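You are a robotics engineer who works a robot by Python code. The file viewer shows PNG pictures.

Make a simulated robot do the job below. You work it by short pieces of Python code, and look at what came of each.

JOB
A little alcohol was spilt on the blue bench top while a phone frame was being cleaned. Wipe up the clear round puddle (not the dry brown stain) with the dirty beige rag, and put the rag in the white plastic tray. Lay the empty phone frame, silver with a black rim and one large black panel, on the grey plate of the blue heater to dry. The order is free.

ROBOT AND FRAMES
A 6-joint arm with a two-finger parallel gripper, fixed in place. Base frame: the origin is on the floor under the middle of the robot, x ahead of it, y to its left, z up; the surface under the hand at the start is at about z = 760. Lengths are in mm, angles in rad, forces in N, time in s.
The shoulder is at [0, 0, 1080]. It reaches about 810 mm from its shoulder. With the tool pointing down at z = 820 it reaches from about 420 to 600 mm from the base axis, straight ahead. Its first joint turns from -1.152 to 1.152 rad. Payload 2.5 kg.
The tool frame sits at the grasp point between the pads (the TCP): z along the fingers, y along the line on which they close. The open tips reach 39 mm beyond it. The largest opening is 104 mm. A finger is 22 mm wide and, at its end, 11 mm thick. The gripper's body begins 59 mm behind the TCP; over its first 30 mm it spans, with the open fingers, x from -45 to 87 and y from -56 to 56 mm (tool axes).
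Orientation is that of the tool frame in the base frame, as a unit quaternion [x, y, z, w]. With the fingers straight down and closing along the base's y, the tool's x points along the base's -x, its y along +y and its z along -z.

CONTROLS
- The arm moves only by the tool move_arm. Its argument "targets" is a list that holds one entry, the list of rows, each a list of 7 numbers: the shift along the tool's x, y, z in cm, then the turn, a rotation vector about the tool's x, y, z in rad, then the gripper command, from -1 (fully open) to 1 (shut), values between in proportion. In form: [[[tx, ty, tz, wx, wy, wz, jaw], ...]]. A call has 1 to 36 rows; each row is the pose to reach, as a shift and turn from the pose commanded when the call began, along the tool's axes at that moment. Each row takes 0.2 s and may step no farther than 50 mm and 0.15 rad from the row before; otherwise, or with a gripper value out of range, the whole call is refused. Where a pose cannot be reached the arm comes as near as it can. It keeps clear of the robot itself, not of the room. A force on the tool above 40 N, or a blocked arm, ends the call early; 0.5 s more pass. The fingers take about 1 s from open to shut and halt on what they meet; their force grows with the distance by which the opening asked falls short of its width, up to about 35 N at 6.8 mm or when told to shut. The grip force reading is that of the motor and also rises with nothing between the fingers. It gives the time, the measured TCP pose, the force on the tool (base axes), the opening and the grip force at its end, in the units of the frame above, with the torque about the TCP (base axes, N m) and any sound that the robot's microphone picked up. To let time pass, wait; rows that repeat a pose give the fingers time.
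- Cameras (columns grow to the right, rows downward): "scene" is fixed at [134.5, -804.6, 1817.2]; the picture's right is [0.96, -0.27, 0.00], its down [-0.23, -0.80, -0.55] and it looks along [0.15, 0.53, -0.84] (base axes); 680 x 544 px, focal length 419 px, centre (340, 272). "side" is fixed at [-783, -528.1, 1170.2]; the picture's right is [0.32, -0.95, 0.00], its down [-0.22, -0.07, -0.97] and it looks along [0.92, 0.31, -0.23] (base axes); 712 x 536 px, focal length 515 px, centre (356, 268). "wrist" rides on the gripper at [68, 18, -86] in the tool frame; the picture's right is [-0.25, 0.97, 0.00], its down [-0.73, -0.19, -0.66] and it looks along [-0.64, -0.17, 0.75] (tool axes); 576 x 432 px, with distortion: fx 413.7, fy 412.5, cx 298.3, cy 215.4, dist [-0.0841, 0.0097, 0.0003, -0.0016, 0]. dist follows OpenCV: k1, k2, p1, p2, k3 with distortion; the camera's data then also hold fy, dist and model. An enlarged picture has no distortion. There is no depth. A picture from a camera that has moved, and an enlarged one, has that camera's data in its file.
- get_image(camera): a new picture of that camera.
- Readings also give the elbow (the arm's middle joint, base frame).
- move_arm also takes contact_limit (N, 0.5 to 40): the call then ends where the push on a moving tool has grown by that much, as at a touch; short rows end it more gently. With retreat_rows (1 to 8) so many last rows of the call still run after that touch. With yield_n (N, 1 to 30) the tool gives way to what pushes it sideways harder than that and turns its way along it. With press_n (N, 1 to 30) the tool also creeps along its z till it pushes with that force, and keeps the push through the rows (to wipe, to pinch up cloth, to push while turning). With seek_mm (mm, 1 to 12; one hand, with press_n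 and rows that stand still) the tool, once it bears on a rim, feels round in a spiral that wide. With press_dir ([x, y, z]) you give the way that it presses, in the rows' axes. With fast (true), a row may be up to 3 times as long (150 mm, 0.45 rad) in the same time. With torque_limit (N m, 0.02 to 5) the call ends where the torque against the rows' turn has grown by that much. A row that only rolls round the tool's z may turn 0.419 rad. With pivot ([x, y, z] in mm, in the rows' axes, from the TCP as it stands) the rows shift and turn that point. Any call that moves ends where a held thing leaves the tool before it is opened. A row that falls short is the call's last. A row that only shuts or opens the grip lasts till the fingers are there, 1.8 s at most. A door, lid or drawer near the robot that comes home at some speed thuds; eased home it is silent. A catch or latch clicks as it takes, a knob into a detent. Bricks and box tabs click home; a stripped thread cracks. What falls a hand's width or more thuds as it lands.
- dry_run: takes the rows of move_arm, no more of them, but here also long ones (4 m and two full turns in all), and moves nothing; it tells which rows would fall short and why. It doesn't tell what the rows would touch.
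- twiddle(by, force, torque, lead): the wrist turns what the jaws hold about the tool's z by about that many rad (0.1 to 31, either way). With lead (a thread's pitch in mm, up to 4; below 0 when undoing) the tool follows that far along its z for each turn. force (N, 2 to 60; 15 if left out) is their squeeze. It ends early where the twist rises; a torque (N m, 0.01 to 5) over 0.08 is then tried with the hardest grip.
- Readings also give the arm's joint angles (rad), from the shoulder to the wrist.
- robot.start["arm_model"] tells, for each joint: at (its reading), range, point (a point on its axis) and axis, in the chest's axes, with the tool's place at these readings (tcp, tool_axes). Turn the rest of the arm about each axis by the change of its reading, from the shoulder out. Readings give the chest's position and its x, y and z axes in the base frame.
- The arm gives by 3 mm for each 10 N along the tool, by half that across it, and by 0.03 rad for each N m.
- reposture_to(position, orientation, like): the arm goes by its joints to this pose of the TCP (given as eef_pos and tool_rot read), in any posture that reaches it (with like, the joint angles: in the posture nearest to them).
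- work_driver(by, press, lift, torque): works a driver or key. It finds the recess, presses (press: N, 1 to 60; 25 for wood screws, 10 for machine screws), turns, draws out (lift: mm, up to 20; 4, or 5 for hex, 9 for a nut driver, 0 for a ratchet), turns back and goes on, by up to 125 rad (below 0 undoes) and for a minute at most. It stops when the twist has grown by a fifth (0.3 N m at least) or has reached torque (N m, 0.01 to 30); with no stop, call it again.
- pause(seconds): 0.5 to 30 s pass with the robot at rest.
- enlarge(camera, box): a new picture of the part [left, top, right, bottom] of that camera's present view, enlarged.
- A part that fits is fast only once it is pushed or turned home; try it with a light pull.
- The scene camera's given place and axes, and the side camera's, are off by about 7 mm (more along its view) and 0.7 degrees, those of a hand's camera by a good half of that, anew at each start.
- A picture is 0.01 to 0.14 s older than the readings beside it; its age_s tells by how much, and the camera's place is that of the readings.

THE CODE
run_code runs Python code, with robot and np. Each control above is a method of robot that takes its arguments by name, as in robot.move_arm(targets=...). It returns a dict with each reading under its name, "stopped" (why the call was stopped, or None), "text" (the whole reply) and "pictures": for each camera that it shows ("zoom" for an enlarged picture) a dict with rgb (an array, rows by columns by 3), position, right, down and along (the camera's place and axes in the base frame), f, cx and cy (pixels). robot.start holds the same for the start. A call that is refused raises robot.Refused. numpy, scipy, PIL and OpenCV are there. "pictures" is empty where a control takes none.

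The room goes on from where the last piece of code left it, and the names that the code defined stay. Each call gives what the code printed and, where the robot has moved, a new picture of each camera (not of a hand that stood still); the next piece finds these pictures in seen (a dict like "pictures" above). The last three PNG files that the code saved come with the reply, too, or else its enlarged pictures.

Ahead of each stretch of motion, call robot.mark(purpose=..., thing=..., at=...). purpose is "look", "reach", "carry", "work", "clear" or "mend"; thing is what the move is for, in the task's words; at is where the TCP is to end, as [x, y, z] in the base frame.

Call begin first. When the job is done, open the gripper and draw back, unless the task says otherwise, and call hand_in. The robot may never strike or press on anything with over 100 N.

Request:
begin()

```text
The code runs in /workdir/runs/start0.
time: 0.0
eef_pos: [280.8, -354.4, 973.2]
tool_rot: [0.0, 1.0, 0.0, 0.0]
contact_force: [0.0, -0.5, -0.7]
moment: [0.0, 0.0, -0.06]
grip_width: 104.0
finger_force: 0.1
joint angles: [0.901, 0.653, 0.0, 1.58, -0.286, 1.063, -1.185]
elbow: [141.2, -174.9, 1325.2]
chest position: [0.0, 0.0, 1079.0]
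chest axes: [[1.0, 0.0, 0.0], [0.0, 1.0, 0.0], [0.0, 0.0, 1.0]]
at 0 s; pictures: scene, wrist, side
```

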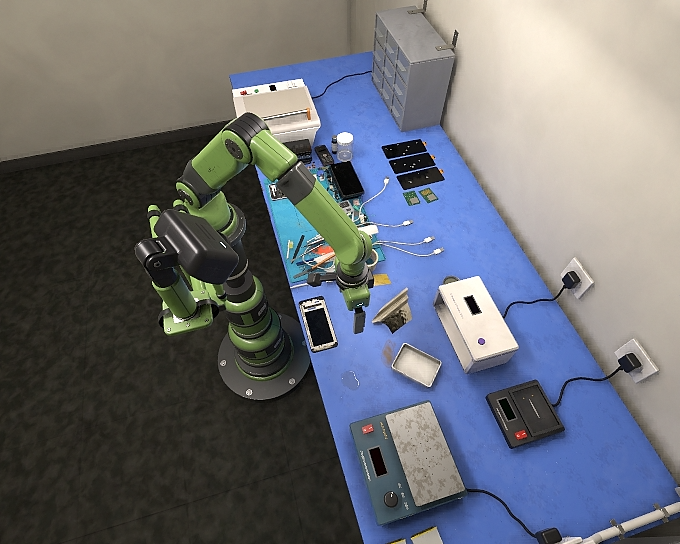

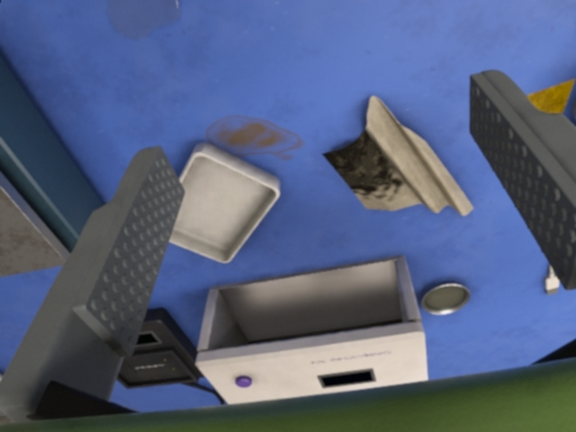

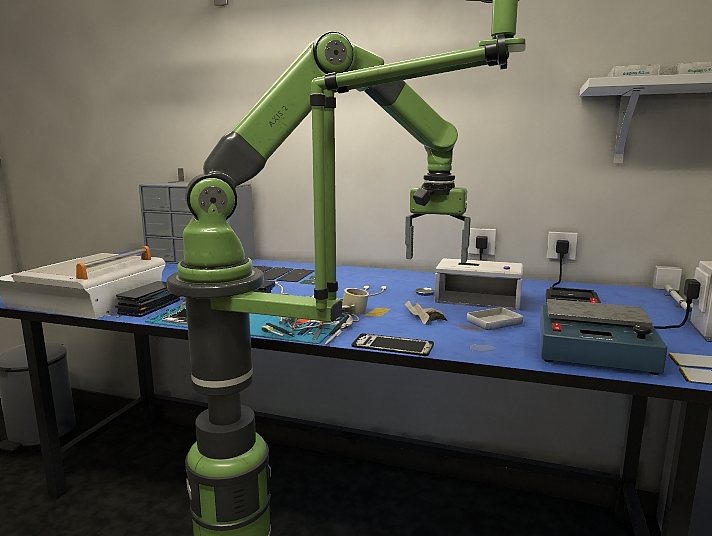

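```python
from PIL import Image
import json
print(robot.start.keys())
print(robot.start["arm_model"])
for k,v in robot.start["pictures"].items():
    print(k,{a:b for a,b in v.items() if a!='rgb'})
def enl(cam,box,name):
    r=robot.enlarge(camera=cam,box=box)
    p=r['pictures']['zoom']
    Image.fromarray(p['rgb']).save(name+'.png')
    print(name,p['rgb'].shape,{a:b for a,b in p.items() if a!='rgb'})
    return p
z1=enl('scene',[285,270,455,406],'z1')
z2=enl('side',[340,270,540,370],'z2')
z3=enl('scene',[330,380,510,540],'z3')
```

```text
dict_keys(['stopped', 'text', 'time', 'eef_pos', 'tool_rot', 'contact_force', 'moment', 'grip_width', 'finger_force', 'joint angles', 'elbow', 'chest position', 'chest axes', 'pictures', 'arm_model'])
{'at': [0.89972, 0.65188, 0.0, 1.5804, -0.28641, 1.0636, -1.1856], 'range': [[-1.11701, 1.11701], [-1.46608, 2.05949], [0.0, 0.0], [0.03491, 2.56563], [-2.86234, 2.86234], [-2.86234, 2.86234], [-3.00197, 3.00197]], 'point': [[0.0, 0.0, -115.0], [0.0, 0.0, 0.0], [37.3, -47.0, 78.7], [138.0, -173.8, 245.7], [190.9, -240.4, 214.2], [280.9, -353.9, 101.5], [280.9, -353.9, 37.5]], 'axis': [[0.0, 0.0, -1.0], [0.7832, 0.6218, 0.0], [0.0, 0.0, 0.0], [0.7832, 0.6218, 0.0], [0.4906, -0.618, -0.6143], [0.8025, 0.3251, -0.5003], [-0.0001, -0.0002, -1.0]], 'slides': [False, False, False, False, False, False, False], 'tcp': [280.9, -353.9, -107.0], 'tool_axes': [[-1.0, 0.0001, 0.0001], [0.0001, 1.0, -0.0002], [-0.0001, -0.0002, -1.0]]}
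scene {'position': array([ 134.5, -804.6, 1817.2]), 'right': array([ 0.9622, -0.2722,  0.    ]), 'down': array([-0.2275, -0.8041, -0.5492]), 'along': array([ 0.1495,  0.5284, -0.8357]), 'f': 419.4, 'cx': 340.0, 'cy': 272.0, 'age_s': 0.097}
wrist {'position': array([ 212.4, -336.7, 1059.7]), 'right': array([ 2.546e-01,  9.671e-01, -7.000e-04]), 'down': array([ 0.7288, -0.1914,  0.6575]), 'along': array([ 0.6357, -0.168 , -0.7535]), 'f': 413.7, 'cx': 298.3, 'cy': 215.4, 'fy': 412.5, 'dist': array([-0.0841,  0.0097,  0.0003, -0.0016,  0.    ]), 'model': 'radial', 'age_s': 0.065}
side {'position': array([-783. , -528.1, 1170.2]), 'right': array([ 0.3151, -0.9491,  0.    ]), 'down': array([-0.216 , -0.0717, -0.9738]), 'along': array([ 0.9242,  0.3068, -0.2276]), 'f': 514.9, 'cx': 356.0, 'cy': 268.0, 'age_s': 0.081}
z1 (544, 680, 3) {'position': array([ 134.5, -804.6, 1817.2]), 'right': array([ 0.9622, -0.2722,  0.    ]), 'down': array([-0.2275, -0.8041, -0.5492]), 'along': array([ 0.1495,  0.5284, -0.8357]), 'f': 1677.5, 'cx': 220.0, 'cy': 8.0, 'age_s': 0.097}
z2 (536, 712, 3) {'position': array([-783. , -528.1, 1170.2]), 'right': array([ 0.3151, -0.9491,  0.    ]), 'down': array([-0.216 , -0.0717, -0.9738]), 'along': array([ 0.9242,  0.3068, -0.2276]), 'f': 1833.0, 'cx': 57.0, 'cy': 82.9, 'age_s': 0.081}
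z3 (544, 680, 3) {'position': array([ 134.5, -804.6, 1817.2]), 'right': array([ 0.9622, -0.2722,  0.    ]), 'down': array([-0.2275, -0.8041, -0.5492]), 'along': array([ 0.1495,  0.5284, -0.8357]), 'f': 1425.9, 'cx': 68.0, 'cy': -367.2, 'age_s': 0.097}
at 0 s; pictures: z1.png, z2.png, z3.png
```

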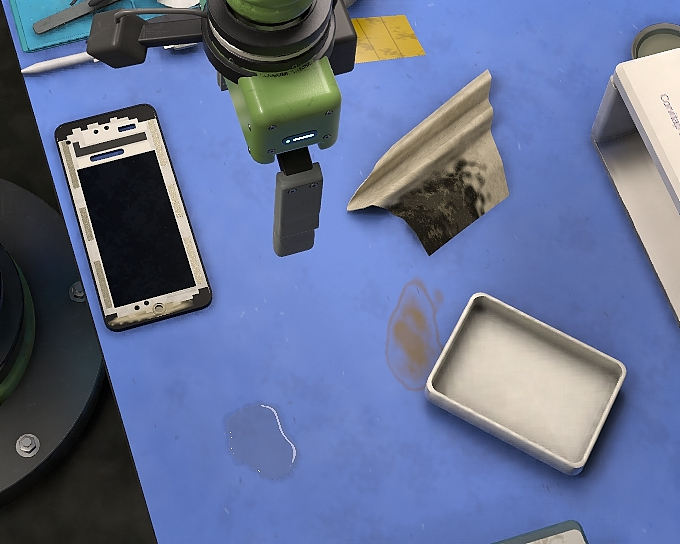

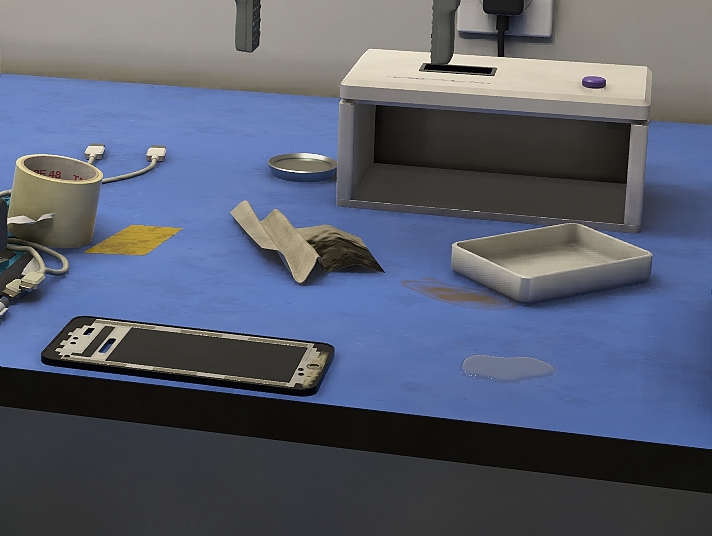

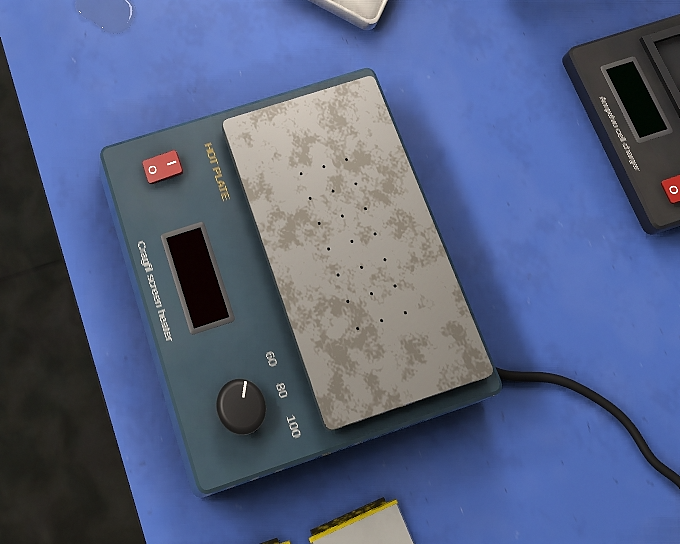

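```python
a1=enl('scene',[360,280,430,336],'a1')
a2=enl('side',[395,290,455,335],'a2')
a3=enl('wrist',[310,80,490,230],'a3')
```

```text
a1 (544, 680, 3) {'position': array([ 134.5, -804.6, 1817.2]), 'right': array([ 0.9622, -0.2722,  0.    ]), 'down': array([-0.2275, -0.8041, -0.5492]), 'along': array([ 0.1495,  0.5284, -0.8357]), 'f': 4074.0, 'cx': -194.3, 'cy': -77.7, 'age_s': 0.097}
a2 (536, 712, 3) {'position': array([-783. , -528.1, 1170.2]), 'right': array([ 0.3151, -0.9491,  0.    ]), 'down': array([-0.216 , -0.0717, -0.9738]), 'along': array([ 0.9242,  0.3068, -0.2276]), 'f': 6110.0, 'cx': -462.8, 'cy': -260.1, 'age_s': 0.081}
a3 (435, 576, 3) {'position': array([ 212.4, -336.7, 1059.7]), 'right': array([ 2.546e-01,  9.671e-01, -7.000e-04]), 'down': array([ 0.7288, -0.1914,  0.6575]), 'along': array([ 0.6357, -0.168 , -0.7535]), 'f': 1163.0, 'cx': -6.5, 'cy': 393.3, 'age_s': 0.065}
at 0 s; pictures: a1.png, a2.png, a3.png
```

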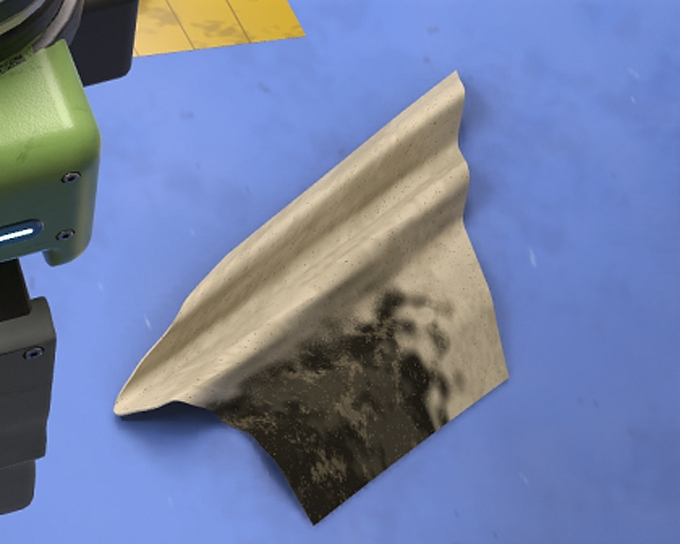

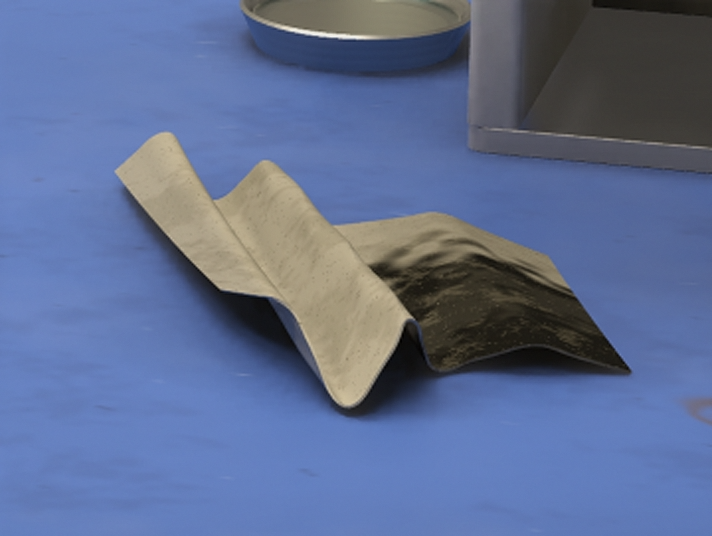

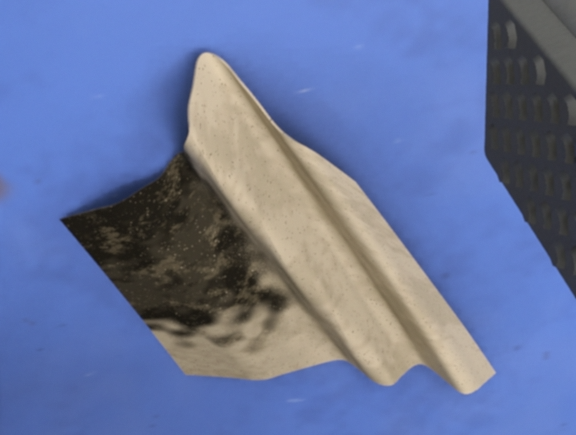

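```python
b1=enl('scene',[280,290,360,354],'b1')
b2=enl('side',[345,310,440,381],'b2')
b3=enl('side',[530,275,680,388],'b3')
```

```text
b1 (544, 680, 3) {'position': array([ 134.5, -804.6, 1817.2]), 'right': array([ 0.9622, -0.2722,  0.    ]), 'down': array([-0.2275, -0.8041, -0.5492]), 'along': array([ 0.1495,  0.5284, -0.8357]), 'f': 3564.7, 'cx': 510.0, 'cy': -153.0, 'age_s': 0.097}
b2 (536, 712, 3) {'position': array([-783. , -528.1, 1170.2]), 'right': array([ 0.3151, -0.9491,  0.    ]), 'down': array([-0.216 , -0.0717, -0.9738]), 'along': array([ 0.9242,  0.3068, -0.2276]), 'f': 3858.9, 'cx': 82.4, 'cy': -312.8, 'age_s': 0.081}
b3 (536, 712, 3) {'position': array([-783. , -528.1, 1170.2]), 'right': array([ 0.3151, -0.9491,  0.    ]), 'down': array([-0.216 , -0.0717, -0.9738]), 'along': array([ 0.9242,  0.3068, -0.2276]), 'f': 2442.3, 'cx': -825.1, 'cy': -33.2, 'age_s': 0.081}
at 0 s; pictures: b1.png, b2.png, b3.png
```

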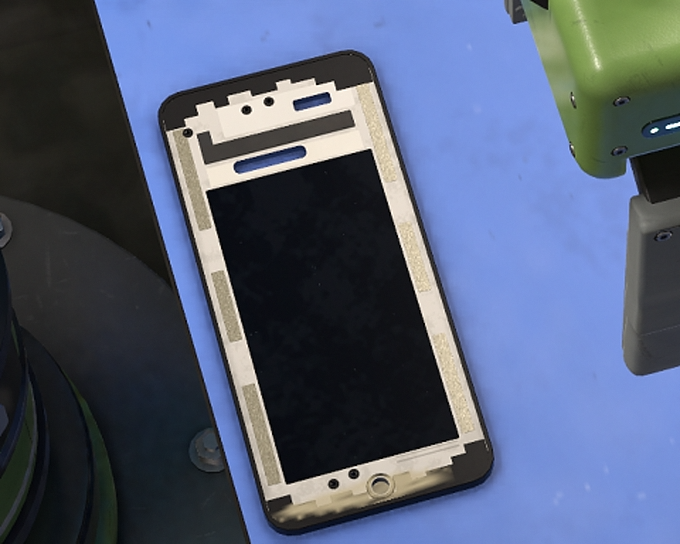

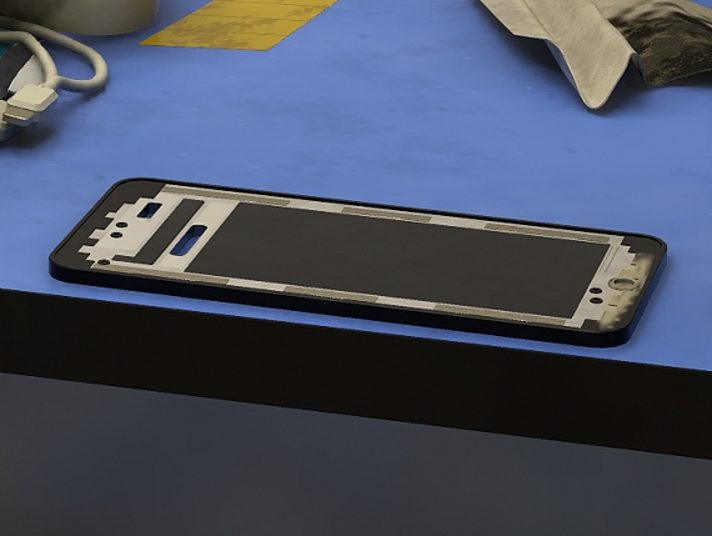

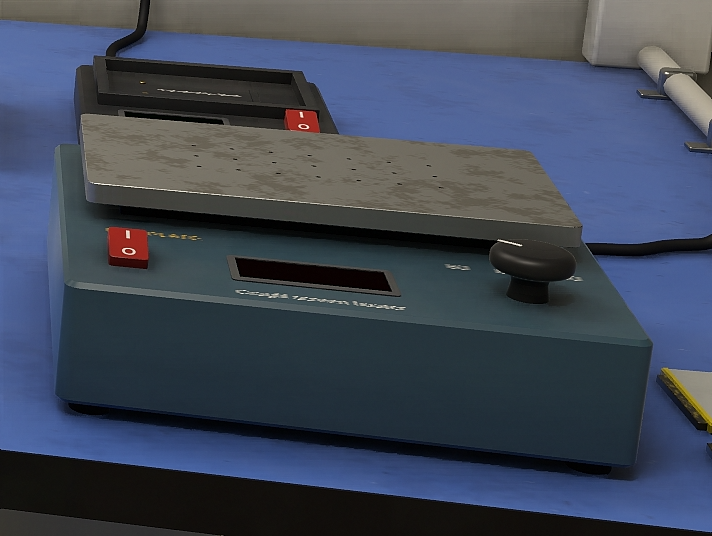

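```python
import cv2
np.set_printoptions(precision=1,suppress=True)
def ray(p,u,v):
    if 'dist' in p:
        K=np.array([[p['f'],0,p['cx']],[0,p['fy'],p['cy']],[0,0,1]])
        x,y=cv2.undistortPoints(np.array([[[u,v]]],float),K,np.array(p['dist']))[0,0]
    else:
        x=(u-p['cx'])/p['f']; y=(v-p['cy'])/p['f']
    d=np.array(p['along'])+x*np.array(p['right'])+y*np.array(p['down'])
    return np.array(p['position'],float),d/np.linalg.norm(d)
def onz(p,u,v,z):
    o,d=ray(p,u,v); return o+d*(z-o[2])/d[2]
def tri(*obs):
    A=np.zeros((3,3));b=np.zeros(3);R=[]
    for p,u,v in obs:
        o,d=ray(p,u,v);M=np.eye(3)-np.outer(d,d);A+=M;b+=M@o;R.append((o,M))
    X=np.linalg.solve(A,b)
    return X,np.array([np.linalg.norm(M@(X-o)) for o,M in R])
def proj(p,X):
    d=np.array(X,float)-p['position'];z=d@p['along'];x=d@p['right']/z;y=d@p['down']/z
    if 'dist' in p:
        K=np.array([[p['f'],0,p['cx']],[0,p['fy'],p['cy']],[0,0,1]])
        return cv2.projectPoints(np.array([[x,y,1.]]),np.zeros(3),np.zeros(3),K,np.array(p['dist']))[0][0,0]
    return np.array([p['cx']+p['f']*x,p['cy']+p['f']*y])
S=robot.start['pictures']
W0=S['wrist']
print('rag dark corner',tri((a1,314,525),(a2,631,372),(a3,61,220)), tri((a1,314,525),(a3,61,220)),tri((a1,314,525),(a2,631,372)))
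print('rag corner2',tri((a1,508,378),(a3,187,375)))
print('rag far corner',tri((a1,457,70),(a2,115,171),(a3,495,373)))
print('rag near valley',tri((a1,118,412),(a2,347,407),(a3,205,52)))
print('rag near ridge2',tri((a1,178,402),(a2,410,320),(a3,186,146)))
print('rag far ridge2',tri((a1,468,170),(a2,266,160),(a3,386,385)))
print('rag far ridge1',tri((a1,464,92),(a2,165,132),(a3,466,393)))
print('rag side',tri((a1,222,262),(a2,221,290),(a3,358,184)))
print('rag near ridge1',tri((a1,186,303),(a2,275,297),(a3,292,138)))
for n,(p,u,v) in dict(sc=(a1,314,525),sd=(a2,631,372),wr=(a3,61,220)).items(): print(n,onz(p,u,v,760))
print('puddle',onz(z1,260,440,760),onz(z2,507,367,760),onz(W0,143,12,760))
print('stain',onz(z1,413,335,760),onz(z2,455,294,760),onz(W0,254,136,760), tri((z1,413,335),(z2,455,294),(W0,254,136)))
print('tray')
print(tri((z1,477,293),(z2,453,244),(W0,279,183)))
print(tri((z1,426,390),(z2,526,278),(W0,200,146)))
print(tri((z1,580,471),(z2,652,253),(W0,227,261)))
print(tri((z1,627,367),(z2,576,223)))
```

```text
rag dark corner (array([ 405.5, -368.3,  760.4]), array([3.4, 2.6, 3.1])) (array([ 409.4, -367.2,  749.6]), array([0.3, 0.3])) (array([ 406.3, -369.7,  761.7]), array([2.5, 2.5]))
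rag corner2 (array([ 479.3, -339.1,  752.7]), array([1.1, 1.1]))
rag far corner (array([ 497.1, -240.4,  764.2]), array([3.1, 2.3, 1.9]))
rag near valley (array([ 362.5, -319. ,  761.7]), array([4.6, 2.9, 3.5]))
rag near ridge2 (array([ 378.3, -328.2,  776.8]), array([3.6, 2.1, 1.9]))
rag far ridge2 (array([ 484.9, -277.6,  773.4]), array([3.9, 3.2, 2. ]))
rag far ridge1 (array([ 492.7, -253.1,  775.4]), array([3.9, 3. , 1.9]))
rag side (array([ 407.2, -283.5,  769.1]), array([5. , 2.2, 3.3]))
rag near ridge1 (array([ 388.4, -298.8,  774.5]), array([3.7, 2.8, 3.7]))
sc [ 406.5 -371.7  760. ]
sd [ 414.2 -366.3  760. ]
wr [ 403.1 -366.   760. ]
puddle [ 257.7 -464.   760. ] [ 266.1 -460.2  760. ] [ 258.1 -459.2  760. ]
stain [ 376.6 -422.9  760. ] [ 385.4 -416.5  760. ] [ 371.5 -416.7  760. ] (array([ 374.9, -419.1,  760.5]), array([4.2, 3.4, 3.8]))
tray
(array([ 419.3, -410.1,  778.2]), array([5. , 4.9, 7.8]))
(array([ 365.9, -462.3,  777.3]), array([5.1, 5. , 7. ]))
(array([ 474.8, -521.2,  765.9]), array([31.8, 18.1, 40.7]))
(array([ 497.9, -487.7,  781.6]), array([1.5, 1.5]))
at 0 s; pictures: none, as the robot has not moved
```

```python
print('tray4',tri((z1,627,367),(z2,576,223),(W0,227,261)),tri((z1,580,471),(z2,652,253)))
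print('plate')
for a,b in [((222,119),(86,184)),((375,74),(81,114)),((495,376),(531,151)),((329,431),(582,226))]:
    print(tri((z3,*a),(b3,*b)))
print('holes',tri((z3,301,173),(b3,198,167)),tri((z3,346,159),(b3,194,145)),tri((z3,357,328),(b3,440,188)),tri((z3,405,312),(b3,429,166)))
print('knob',tri((z3,241,404),(b3,533,252)),'switch',tri((z3,162,166),(b3,128,243)))
print('phone')
for a,b in [((188,132),(104,262)),((246,110),(116,235)),((268,101),(121,225)),((333,484),(597,300)),((353,474),(596,290)),((380,485),(624,283))]:
    print(tri((b1,*a),(b2,*b)))
c1=enl('scene',[335,295,385,345],'c1')
c2=enl('side',[395,180,485,270],'c2')
c3=enl('wrist',[60,0,300,180],'c3')
```

```text
tray4 (array([ 496.5, -486.8,  778.8]), array([2.6, 3.6, 4.8])) (array([ 442.5, -541. ,  782. ]), array([3.4, 3.4]))
plate
(array([ 303.5, -587. ,  835.8]), array([1.9, 1.9]))
(array([ 414. , -587.4,  836.4]), array([1.6, 1.6]))
(array([ 413.5, -778.9,  837.3]), array([1.5, 1.5]))
(array([ 304.9, -778.6,  837.5]), array([1.7, 1.7]))
holes (array([ 342. , -634.5,  836.8]), array([1.7, 1.7])) (array([ 373.6, -634.6,  837.7]), array([1.5, 1.5])) (array([ 342.3, -731.1,  837.2]), array([1.4, 1.4])) (array([ 374.6, -731.2,  837.4]), array([1.1, 1.1]))
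knob (array([ 258.4, -751.4,  839.2]), array([1., 1.])) switch (array([ 256.5, -602.9,  826.4]), array([2., 2.]))
phone
(array([ 187.4, -215.5,  764. ]), array([3.5, 3.5]))
(array([ 208.2, -212.4,  764. ]), array([3.6, 3.6]))
(array([ 216.2, -211.3,  764.1]), array([3.5, 3.5]))
(array([ 203.4, -352.3,  764.4]), array([3.1, 3.1]))
(array([ 210.3, -350.7,  764.4]), array([3.2, 3.2]))
(array([ 217.6, -356.9,  764.6]), array([3., 3.]))
c1 (544, 680, 3) {'position': array([ 134.5, -804.6, 1817.2]), 'right': array([ 1. , -0.3,  0. ]), 'down': array([-0.2, -0.8, -0.5]), 'along': array([ 0.1,  0.5, -0.8]), 'f': 4562.9, 'cx': 122.4, 'cy': -250.2, 'age_s': 0.097}
c2 (536, 712, 3) {'position': array([-783. , -528.1, 1170.2]), 'right': array([ 0.3, -0.9,  0. ]), 'down': array([-0.2, -0.1, -1. ]), 'along': array([ 0.9,  0.3, -0.2]), 'f': 3066.4, 'cx': -144.3, 'cy': 524.1, 'age_s': 0.081}
c3 (435, 576, 3) {'position': array([ 212.4, -336.7, 1059.7]), 'right': array([ 0.3,  1. , -0. ]), 'down': array([ 0.7, -0.2,  0.7]), 'along': array([ 0.6, -0.2, -0.8]), 'f': 937.4, 'cx': 569.5, 'cy': 515.5, 'age_s': 0.065}
at 0 s; pictures: c1.png, c2.png, c3.png
```

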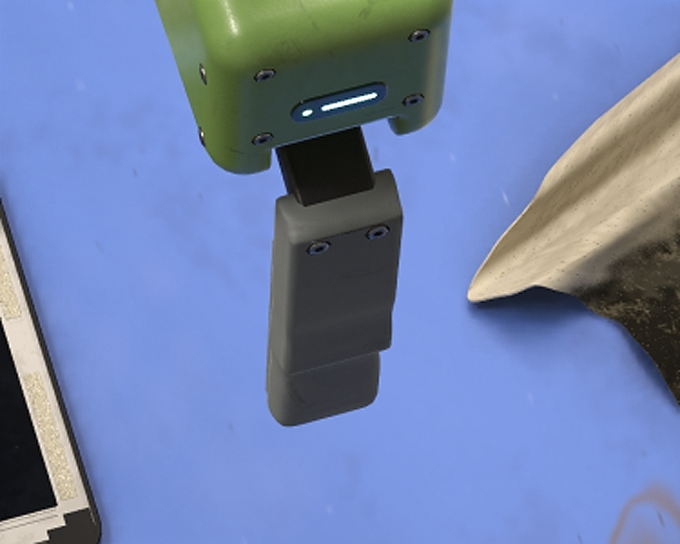

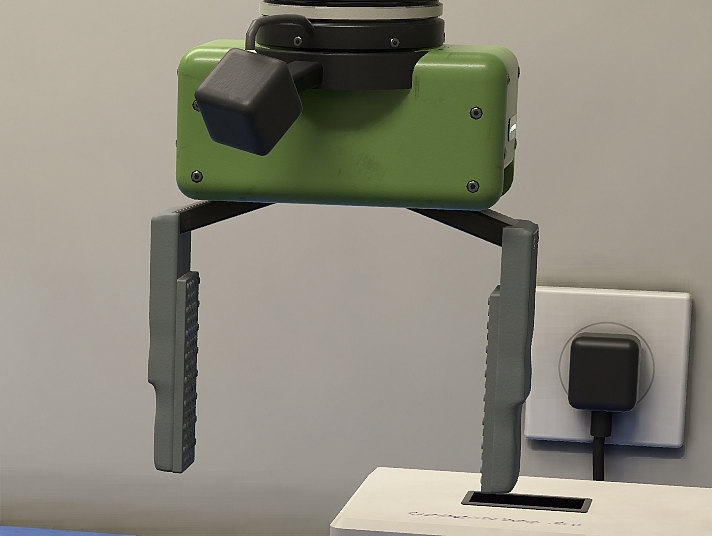

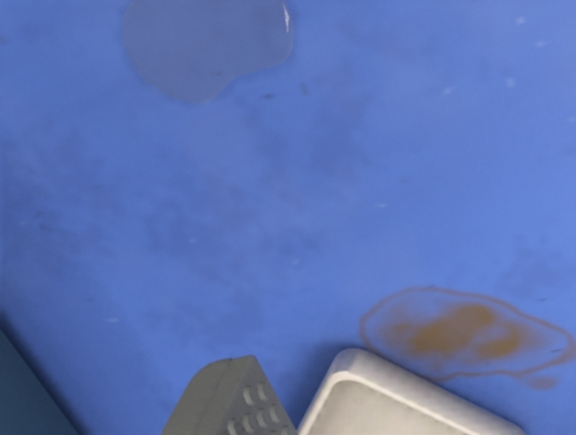

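```python
from scipy.spatial.transform import Rotation as Rot, Slerp
np.set_printoptions(precision=2,suppress=True)
P0=np.array(robot.start['eef_pos']);
for sy in (-1,1):
  for yy in (52,63):
    for sx in (-11,11):
        X=P0+[sx,sy*yy,-39]
        print(sy,yy,sx,proj(c1,X),proj(c2,X),proj(W0,X))
cur={'p':np.array(robot.start['eef_pos'],float),'R':Rot.from_quat(robot.start['tool_rot'])}
Rdown=Rot.from_quat([0,1,0,0])
def ori(yaw,lean=0,leandir=0):
    # yaw about base z (deg); lean: finger direction tipped by lean deg toward the compass direction leandir
    a=np.radians(leandir)
    ax=np.array([np.sin(a),-np.cos(a),0])
    return Rot.from_rotvec(ax*np.radians(lean))*Rot.from_euler('z',yaw,degrees=True)*Rdown
def row(p,R,j,base=None):
    b=base or cur
    t=b['R'].inv().apply(np.array(p,float)-b['p'])/10
    w=(b['R'].inv()*R).as_rotvec()
    return [*map(float,t),*map(float,w),float(j)]
def dry(poses):
    r=robot.dry_run(targets=[[row(p,R,-1) for p,R in poses]])
    return r['text']
print(dry([([215,-285,900],ori(90)),([215,-285,800],ori(90))]))
print(dry([([215,-285,900],ori(-90)),([215,-285,800],ori(-90))]))
print(dry([([359,-683,920],ori(-90)),([359,-683,878],ori(-90))]))
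print(dry([([359,-683,920],ori(90)),([359,-683,878],ori(90))]))
print(dry([([430,-300,900],ori(25)),([430,-300,800],ori(25))]))
print(dry([([430,-475,900],ori(25)),([430,-475,830],ori(25))]))
print(dry([([258,-462,900],ori(25)),([258,-462,800],ori(25))]))
```

```text
-1 52 -11 [225.08 380.94] [478.84 505.9 ] [147.47 137.46]
-1 52 11 [324.12 355.3 ] [486.76 492.81] [174.79 185.86]
-1 63 -11 [239.89 426.67] [511.01 508.13] [120.01 144.66]
-1 63 11 [339.48 400.72] [518.35 494.95] [149.11 191.72]
1 52 -11 [ 93.36 -25.76] [184.53 485.57] [452.25  63.75]
1 52 11 [187.52 -48.72] [197.58 473.22] [454.21 124.6 ]
1 63 -11 [ 80.25 -66.24] [154.4  483.49] [487.73  55.91]
1 63 11 [173.93 -88.94] [167.96 471.21] [486.46 117.84]
every row is in reach
every row is in reach
would fall short: row 1, 2 (row 1: the arm is stretched; short by 182.0 mm and 0.838 rad; no clear posture reaches the last pose from here)
would fall short: row 1, 2 (row 1: the arm is stretched; short by 182.0 mm and 0.838 rad; no clear posture reaches the last pose from here)
every row is in reach
would fall short: row 1, 2 (row 1: the arm is stretched; short by 41.0 mm and 0.087 rad; no clear posture reaches the last pose from here; it does with the tool turned by [-0.471, -0.227, 0.0] rad about the base axes)
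every row is in reach
at 0 s; pictures: scene, wrist, side
```

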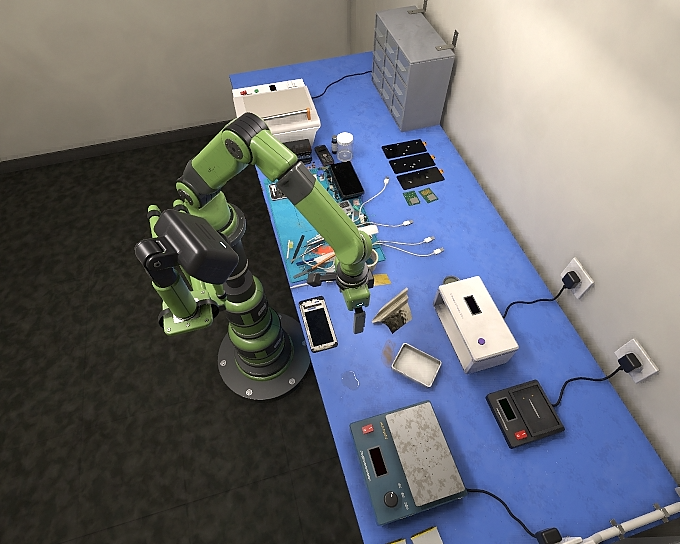

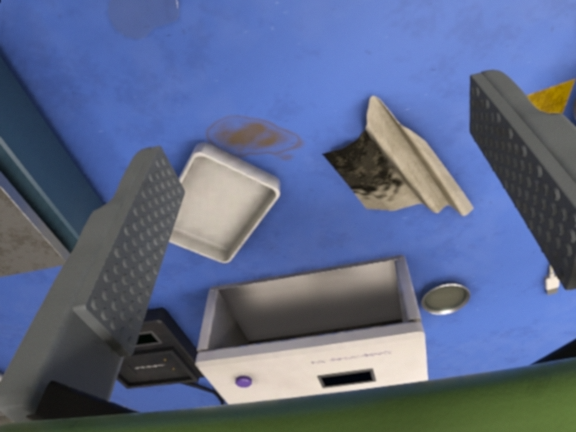

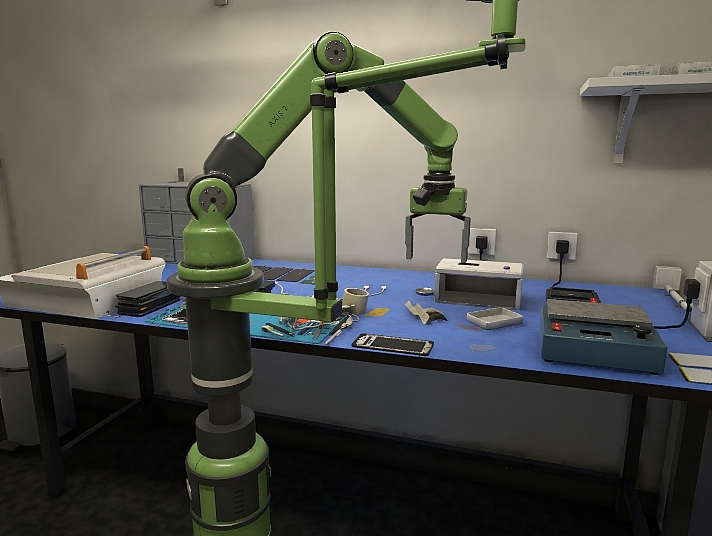

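```python
def enl(cam,box,name):
    r=robot.enlarge(camera=cam,box=box)
    p=r['pictures']['zoom'];p['cam']=cam
    Image.fromarray(p['rgb']).save(name+'.png')
    return p
for p in (z1,z3,a1,b1,c1,S['scene']): p['cam']='scene'
for p in (z2,a2,b2,b3,c2,S['side']): p['cam']='side'
for p in (a3,c3,W0): p['cam']='wrist'
d1=enl('wrist',[100,120,300,270],'d1')
d2=enl('wrist',[436,50,576,155],'d2')
d3=enl('wrist',[190,240,446,432],'d3')
```

```text
at 0 s; pictures: d1.png, d2.png, d3.png
```

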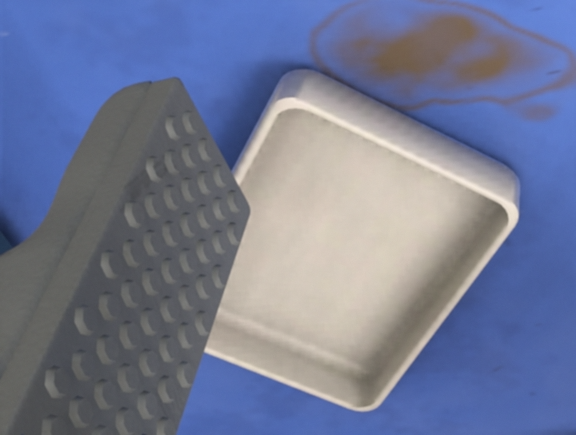

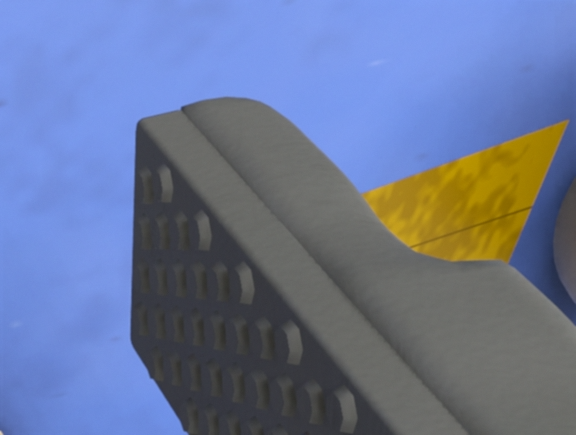

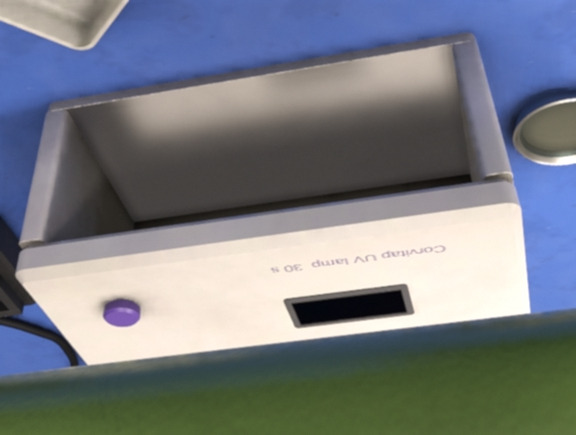

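```python
e1=enl('scene',[410,270,545,378],'e1')
e2=enl('scene',[270,215,400,319],'e2')
e3=enl('side',[250,270,400,383],'e3')
```

```text
at 0 s; pictures: e1.png, e2.png, e3.png
```

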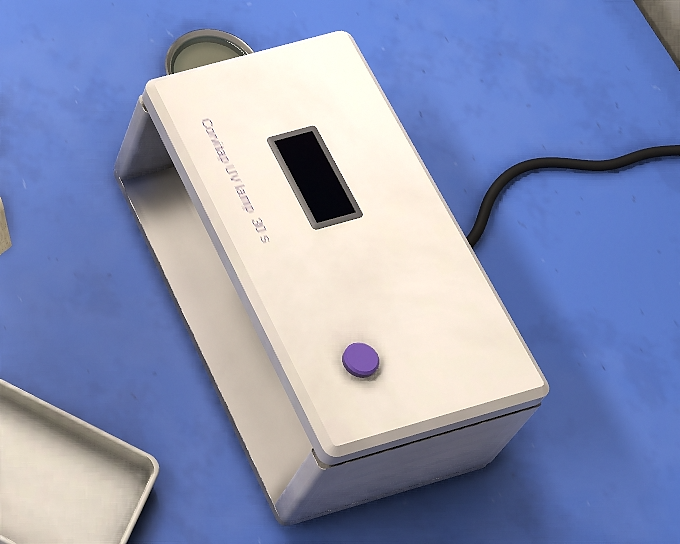

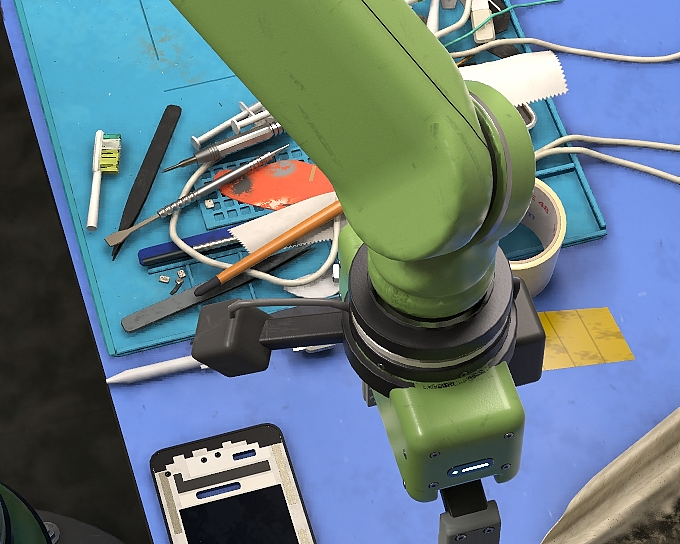

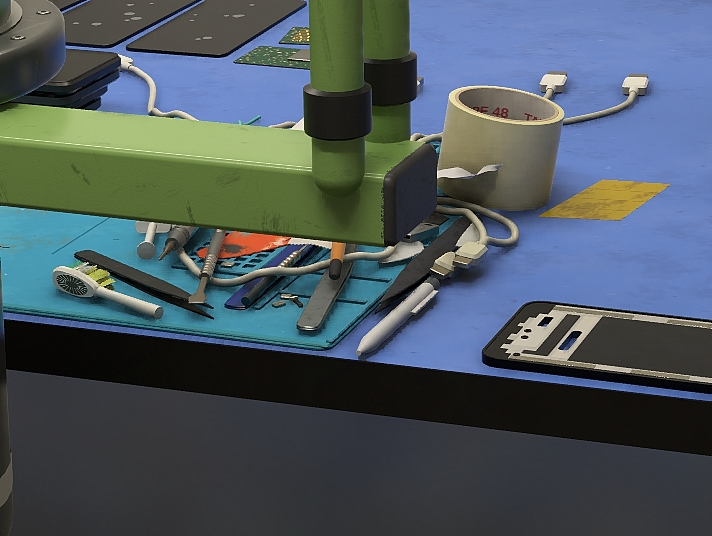

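```python
from scipy.optimize import least_squares
CAM={k:np.zeros(6) for k in ('scene','side','wrist')}
def corr(p,C=None):
    C=C or CAM
    c=C[p['cam']];M=np.array([p['right'],p['down'],p['along']]).T
    q={k:v for k,v in p.items()}
    q['position']=np.array(p['position'])+M@c[:3]
    M2=M@Rot.from_rotvec(c[3:]).as_matrix()
    q['right'],q['down'],q['along']=M2.T
    return q
# each point: (name, plane name or None or known xyz, observations)
PTS=[
('ragc',None,[(a1,314,525),(a2,631,372),(a3,61,220)]),
('ragc2',None,[(a1,508,378),(a3,187,375)]),
('ragf',None,[(a1,457,70),(a2,115,171),(a3,495,373)]),
('blob','T',[(z1,439,297),(d1,537,112)]),
('tape1','T',[(e2,635,359),(e3,623,219)]),
('tape1b','T',[(a1,304,37)]),
('tape2','T',[(e2,608,307),(e3,600,180)]),
('tape3','T',[(d2,569,120),(e3,540,216)]),
('btn',None,[(e1,361,358),(z2,594,80),(d3,122,316)]),
('dsp1',None,[(e1,267,138),(d3,408,285),(z2,419,70)]),
('dsp2',None,[(e1,315,229),(d3,285,299),(z2,494,75)]),
('dsp3',None,[(e1,363,215),(d3,296,327),(z2,497,68)]),
('dsp4',None,[(e1,314,125),(d3,414,313),(z2,424,64)]),
('h1','H',[(z3,301,173),(b3,198,167)]),('h2','H',[(z3,346,159),(b3,194,145)]),('h3','H',[(z3,357,328),(b3,440,188)]),('h4','H',[(z3,405,312),(b3,429,166)]),
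('p1','P',[(b1,188,132),(b2,104,262)]),('p2','P',[(b1,246,110),(b2,116,235)]),('p3','P',[(b1,268,101),(b2,121,225)]),('p4','P',[(b1,333,484),(b2,597,300)]),('p5','P',[(b1,353,474),(b2,596,290)]),
('sp1','T',[(a1,533,258),(a3,294,401)]),('sp2','T',[(a1,149,323),(a3,305,91)]),
('fA',P0+[-10,-52.5,-39],[(d1,178,78),(c2,481,492)]),
('fB',P0+[10,-52.5,-39],[(d1,251,208)]),
('fC',P0+[-10,52.5,-39],[(d2,137,121),(c2,182,473)]),
('fD',P0+[10,52.5,-39],[(d2,131,342),(c2,194,461)]),
('fE',P0+[0,-62,-38],[(c1,329,417)]),
]
PTS[4]=('tape1','T',[(e2,635,359),(e3,669,184),(a1,304,37)]);del PTS[5]
BF={'scene':419.4,'side':514.9,'wrist':413.7}
def BA(PTS,verbose=True):
    planes={'T':760,'H':836,'P':764};pk=list(planes)
    X0=[]
    for n,k,o in PTS:
        X0.append(k if isinstance(k,np.ndarray) else (tri(*o)[0] if len(o)>1 else onz(*o[0],planes[k])))
    x0=np.r_[np.zeros(18),list(planes.values()),np.ravel(X0)]
    def f(x,det=False):
        C={k:x[6*i:6*i+6] for i,k in enumerate(('scene','side','wrist'))}
        r=[]
        for k in C:
            s=0.6 if k=='wrist' else 1
            r+=list(C[k][:3]/(np.array([5,5,8])*s))+list(C[k][3:]/(np.radians(0.5)*s))
        r.append((x[18]-760)/8)
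        cache={};D=[]
        for i,(n,k,o) in enumerate(PTS):
            X=x[21+3*i:24+3*i];e=[]
            if isinstance(k,np.ndarray): r+=list((X-k)/0.8)
            elif k: r.append((X[2]-x[18+pk.index(k)])/0.3)
            for p,u,v in o:
                if id(p) not in cache: cache[id(p)]=corr(p,C)
                d=(proj(cache[id(p)],X)-[u,v])*BF[p['cam']]/p['f']
                r+=list(d/(0.6 if p['cam']=='wrist' else 0.3));e.append(np.linalg.norm(d))
            D.append((n,X,np.array(e)))
        return (C,D) if det else np.array(r)
    s=least_squares(f,x0,loss='soft_l1',f_scale=2,x_scale='jac')
    C,D=f(s.x,True)
    cov=np.linalg.inv(s.jac.T@s.jac)
    if verbose:
        for d in D: print(*d)
    for k in C: print(k,C[k][:3],np.degrees(C[k][3:]))
    print('planes',s.x[18:21],np.sqrt(np.diag(cov))[18:21])
    CAM.update(C)
    return s.x[18:21]
ZT,ZH,ZP=BA(PTS)
```

```text
ragc [ 397.91 -368.96  760.87] [0.1  0.06 0.18]
ragc2 [ 467.29 -341.13  761.44] [0.18 0.23]
ragf [ 489.85 -241.94  763.63] [0.11 0.12 0.28]
blob [ 393.71 -399.24  760.51] [0.11 0.15]
tape1 [ 451.01 -215.02  760.46] [0.09 0.19 0.2 ]
tape2 [ 448.27 -176.91  760.4 ] [0.26 0.26]
tape3 [ 377.   -163.83  760.53] [0.14 0.17]
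btn [ 574.56 -490.54  862.69] [0.05 0.04 0.09]
dsp1 [ 586.55 -362.91  858.5 ] [0.08 0.2  0.09]
dsp2 [ 586.81 -418.21  858.02] [0.04 0.34 0.23]
dsp3 [ 613.33 -418.41  858.18] [0.17 0.27 0.02]
dsp4 [ 613.4  -363.27  857.94] [0.21 0.16 0.18]
h1 [ 331.93 -631.87  835.05] [0.05 0.1 ]
h2 [ 363.76 -632.19  835.15] [0.07 0.15]
h3 [ 331.58 -727.88  835.08] [0.11 0.1 ]
h4 [ 363.74 -728.13  835.08] [0.03 0.04]
p1 [ 181.04 -214.42  764.73] [0.09 0.06]
p2 [ 201.66 -211.49  764.72] [0.02 0.03]
p3 [ 209.62 -210.39  764.71] [0.05 0.06]
p4 [ 195.63 -350.49  764.74] [0.04 0.03]
p5 [ 202.55 -348.93  764.74] [0.01 0.02]
sp1 [ 488.82 -307.08  760.5 ] [0.15 0.19]
sp2 [ 373.99 -294.8   760.48] [0.03 0.03]
fA [ 270.41 -406.95  934.23] [0.11 0.11]
fB [ 291.13 -406.7   934.31] [0.08]
fC [ 270.41 -301.62  934.18] [0.1  0.06]
fD [ 291.23 -301.73  934.41] [0.11 0.05]
fE [ 281.07 -416.88  935.04] [0.18]
scene [-2.86  0.31  3.03] [ 0.09 -0.19  0.67]
side [-2.47  1.07  3.74] [-0.15  0.17  0.18]
wrist [-5.28 -2.49 -0.24] [ 0.06  0.26 -0.33]
planes [760.48 835.09 764.73] [1.41 1.35 1.17]
at 0 s; pictures: none, as the robot has not moved
```

```python
def ctri(*obs): return tri(*[(corr(p),u,v) for p,u,v in obs])
def cz(p,u,v,z): return onz(corr(p),u,v,z)
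def ortho(p,x0,x1,y0,y1,z,s=4,name=None,grid=20):
    q=corr(p)
    xs=np.arange(x0,x1,1/s);ys=np.arange(y1,y0,-1/s)
    X,Y=np.meshgrid(xs,ys);D=np.stack([X,Y,np.full_like(X,z)],-1)-q['position']
    zz=D@q['along'];x=D@q['right']/zz;y=D@q['down']/zz
    if 'dist' in q:
        k1,k2,p1,p2,k3=q['dist'];r2=x*x+y*y;g=1+k1*r2+k2*r2*r2
        x,y=x*g+2*p1*x*y+p2*(r2+2*x*x),y*g+p1*(r2+2*y*y)+2*p2*x*y
    im=cv2.remap(q['rgb'],(q['cx']+q['f']*x).astype('f4'),(q['cy']+q.get('fy',q['f'])*y).astype('f4'),cv2.INTER_CUBIC)
    if grid:
        ov=im.copy()
        for gx in range(int(np.ceil(x0/grid))*grid,int(x1),grid):
            u=int((gx-x0)*s);cv2.line(ov,(u,0),(u,im.shape[0]),(255,255,0),1);cv2.putText(im,str(gx),(u+2,12),0,0.4,(255,255,0),1);cv2.putText(ov,str(gx),(u+2,12),0,0.4,(255,255,0),1)
        for gy in range(int(np.ceil(y0/grid))*grid,int(y1),grid):
            v=int((y1-gy)*s);cv2.line(ov,(0,v),(im.shape[1],v),(255,255,0),1);cv2.putText(im,str(gy),(2,v-2),0,0.4,(255,255,0),1);cv2.putText(ov,str(gy),(2,v-2),0,0.4,(255,255,0),1)
        im=cv2.addWeighted(im,0.7,ov,0.3,0)
    if name: Image.fromarray(im).save(name+'.png')
    return im
ortho(z1,150,520,-560,-180,ZT,2.4,'o1')
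ortho(b1,150,280,-380,-180,766,4.5,'o2')
ortho(z3,200,440,-810,-550,ZH,3,'o3')
print('rag near valley',ctri((a1,118,412),(a2,347,407),(a3,205,52)))
print('rag near ridge2',ctri((a1,178,402),(a2,410,320),(a3,186,146)))
print('rag far ridge2',ctri((a1,468,170),(a2,266,160),(a3,386,385)))
print('rag far ridge1',ctri((a1,464,92),(a2,165,132),(a3,466,393)))
print('rag side',ctri((a1,222,262),(a2,221,290),(a3,358,184)))
print('rag near ridge1',ctri((a1,186,303),(a2,275,297),(a3,292,138)))
print('tray',ctri((z1,477,294),(z2,453,244),(d1,517,212)),ctri((z1,427,388),(z2,526,278),(d1,284,101)),ctri((z1,626,368),(z2,576,223),(d1,367,409)),ctri((z1,580,468),(z2,652,253)))
```

```text
rag near valley (array([ 355.45, -319.92,  761.98]), array([0.51, 0.72, 0.47]))
rag near ridge2 (array([ 371.13, -329.12,  776.98]), array([1.26, 0.94, 1.94]))
rag far ridge2 (array([ 477.39, -278.93,  772.96]), array([0.71, 1.09, 0.42]))
rag far ridge1 (array([ 485.47, -254.56,  774.75]), array([0.7 , 0.92, 0.32]))
rag side (array([ 400.15, -284.69,  768.95]), array([1.76, 0.36, 1.77]))
rag near ridge1 (array([ 381.4 , -299.86,  774.46]), array([1.85, 0.65, 2.3 ]))
tray (array([ 414.08, -411.17,  779.96]), array([0.56, 0.07, 0.51])) (array([ 360.03, -463.03,  779.83]), array([0.56, 0.41, 0.7 ])) (array([ 487.06, -486.93,  779.53]), array([0.27, 0.44, 0.63])) (array([ 433.03, -538.69,  780.38]), array([0.73, 0.73]))
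at 0 s; pictures: o1.png, o2.png, o3.png
```

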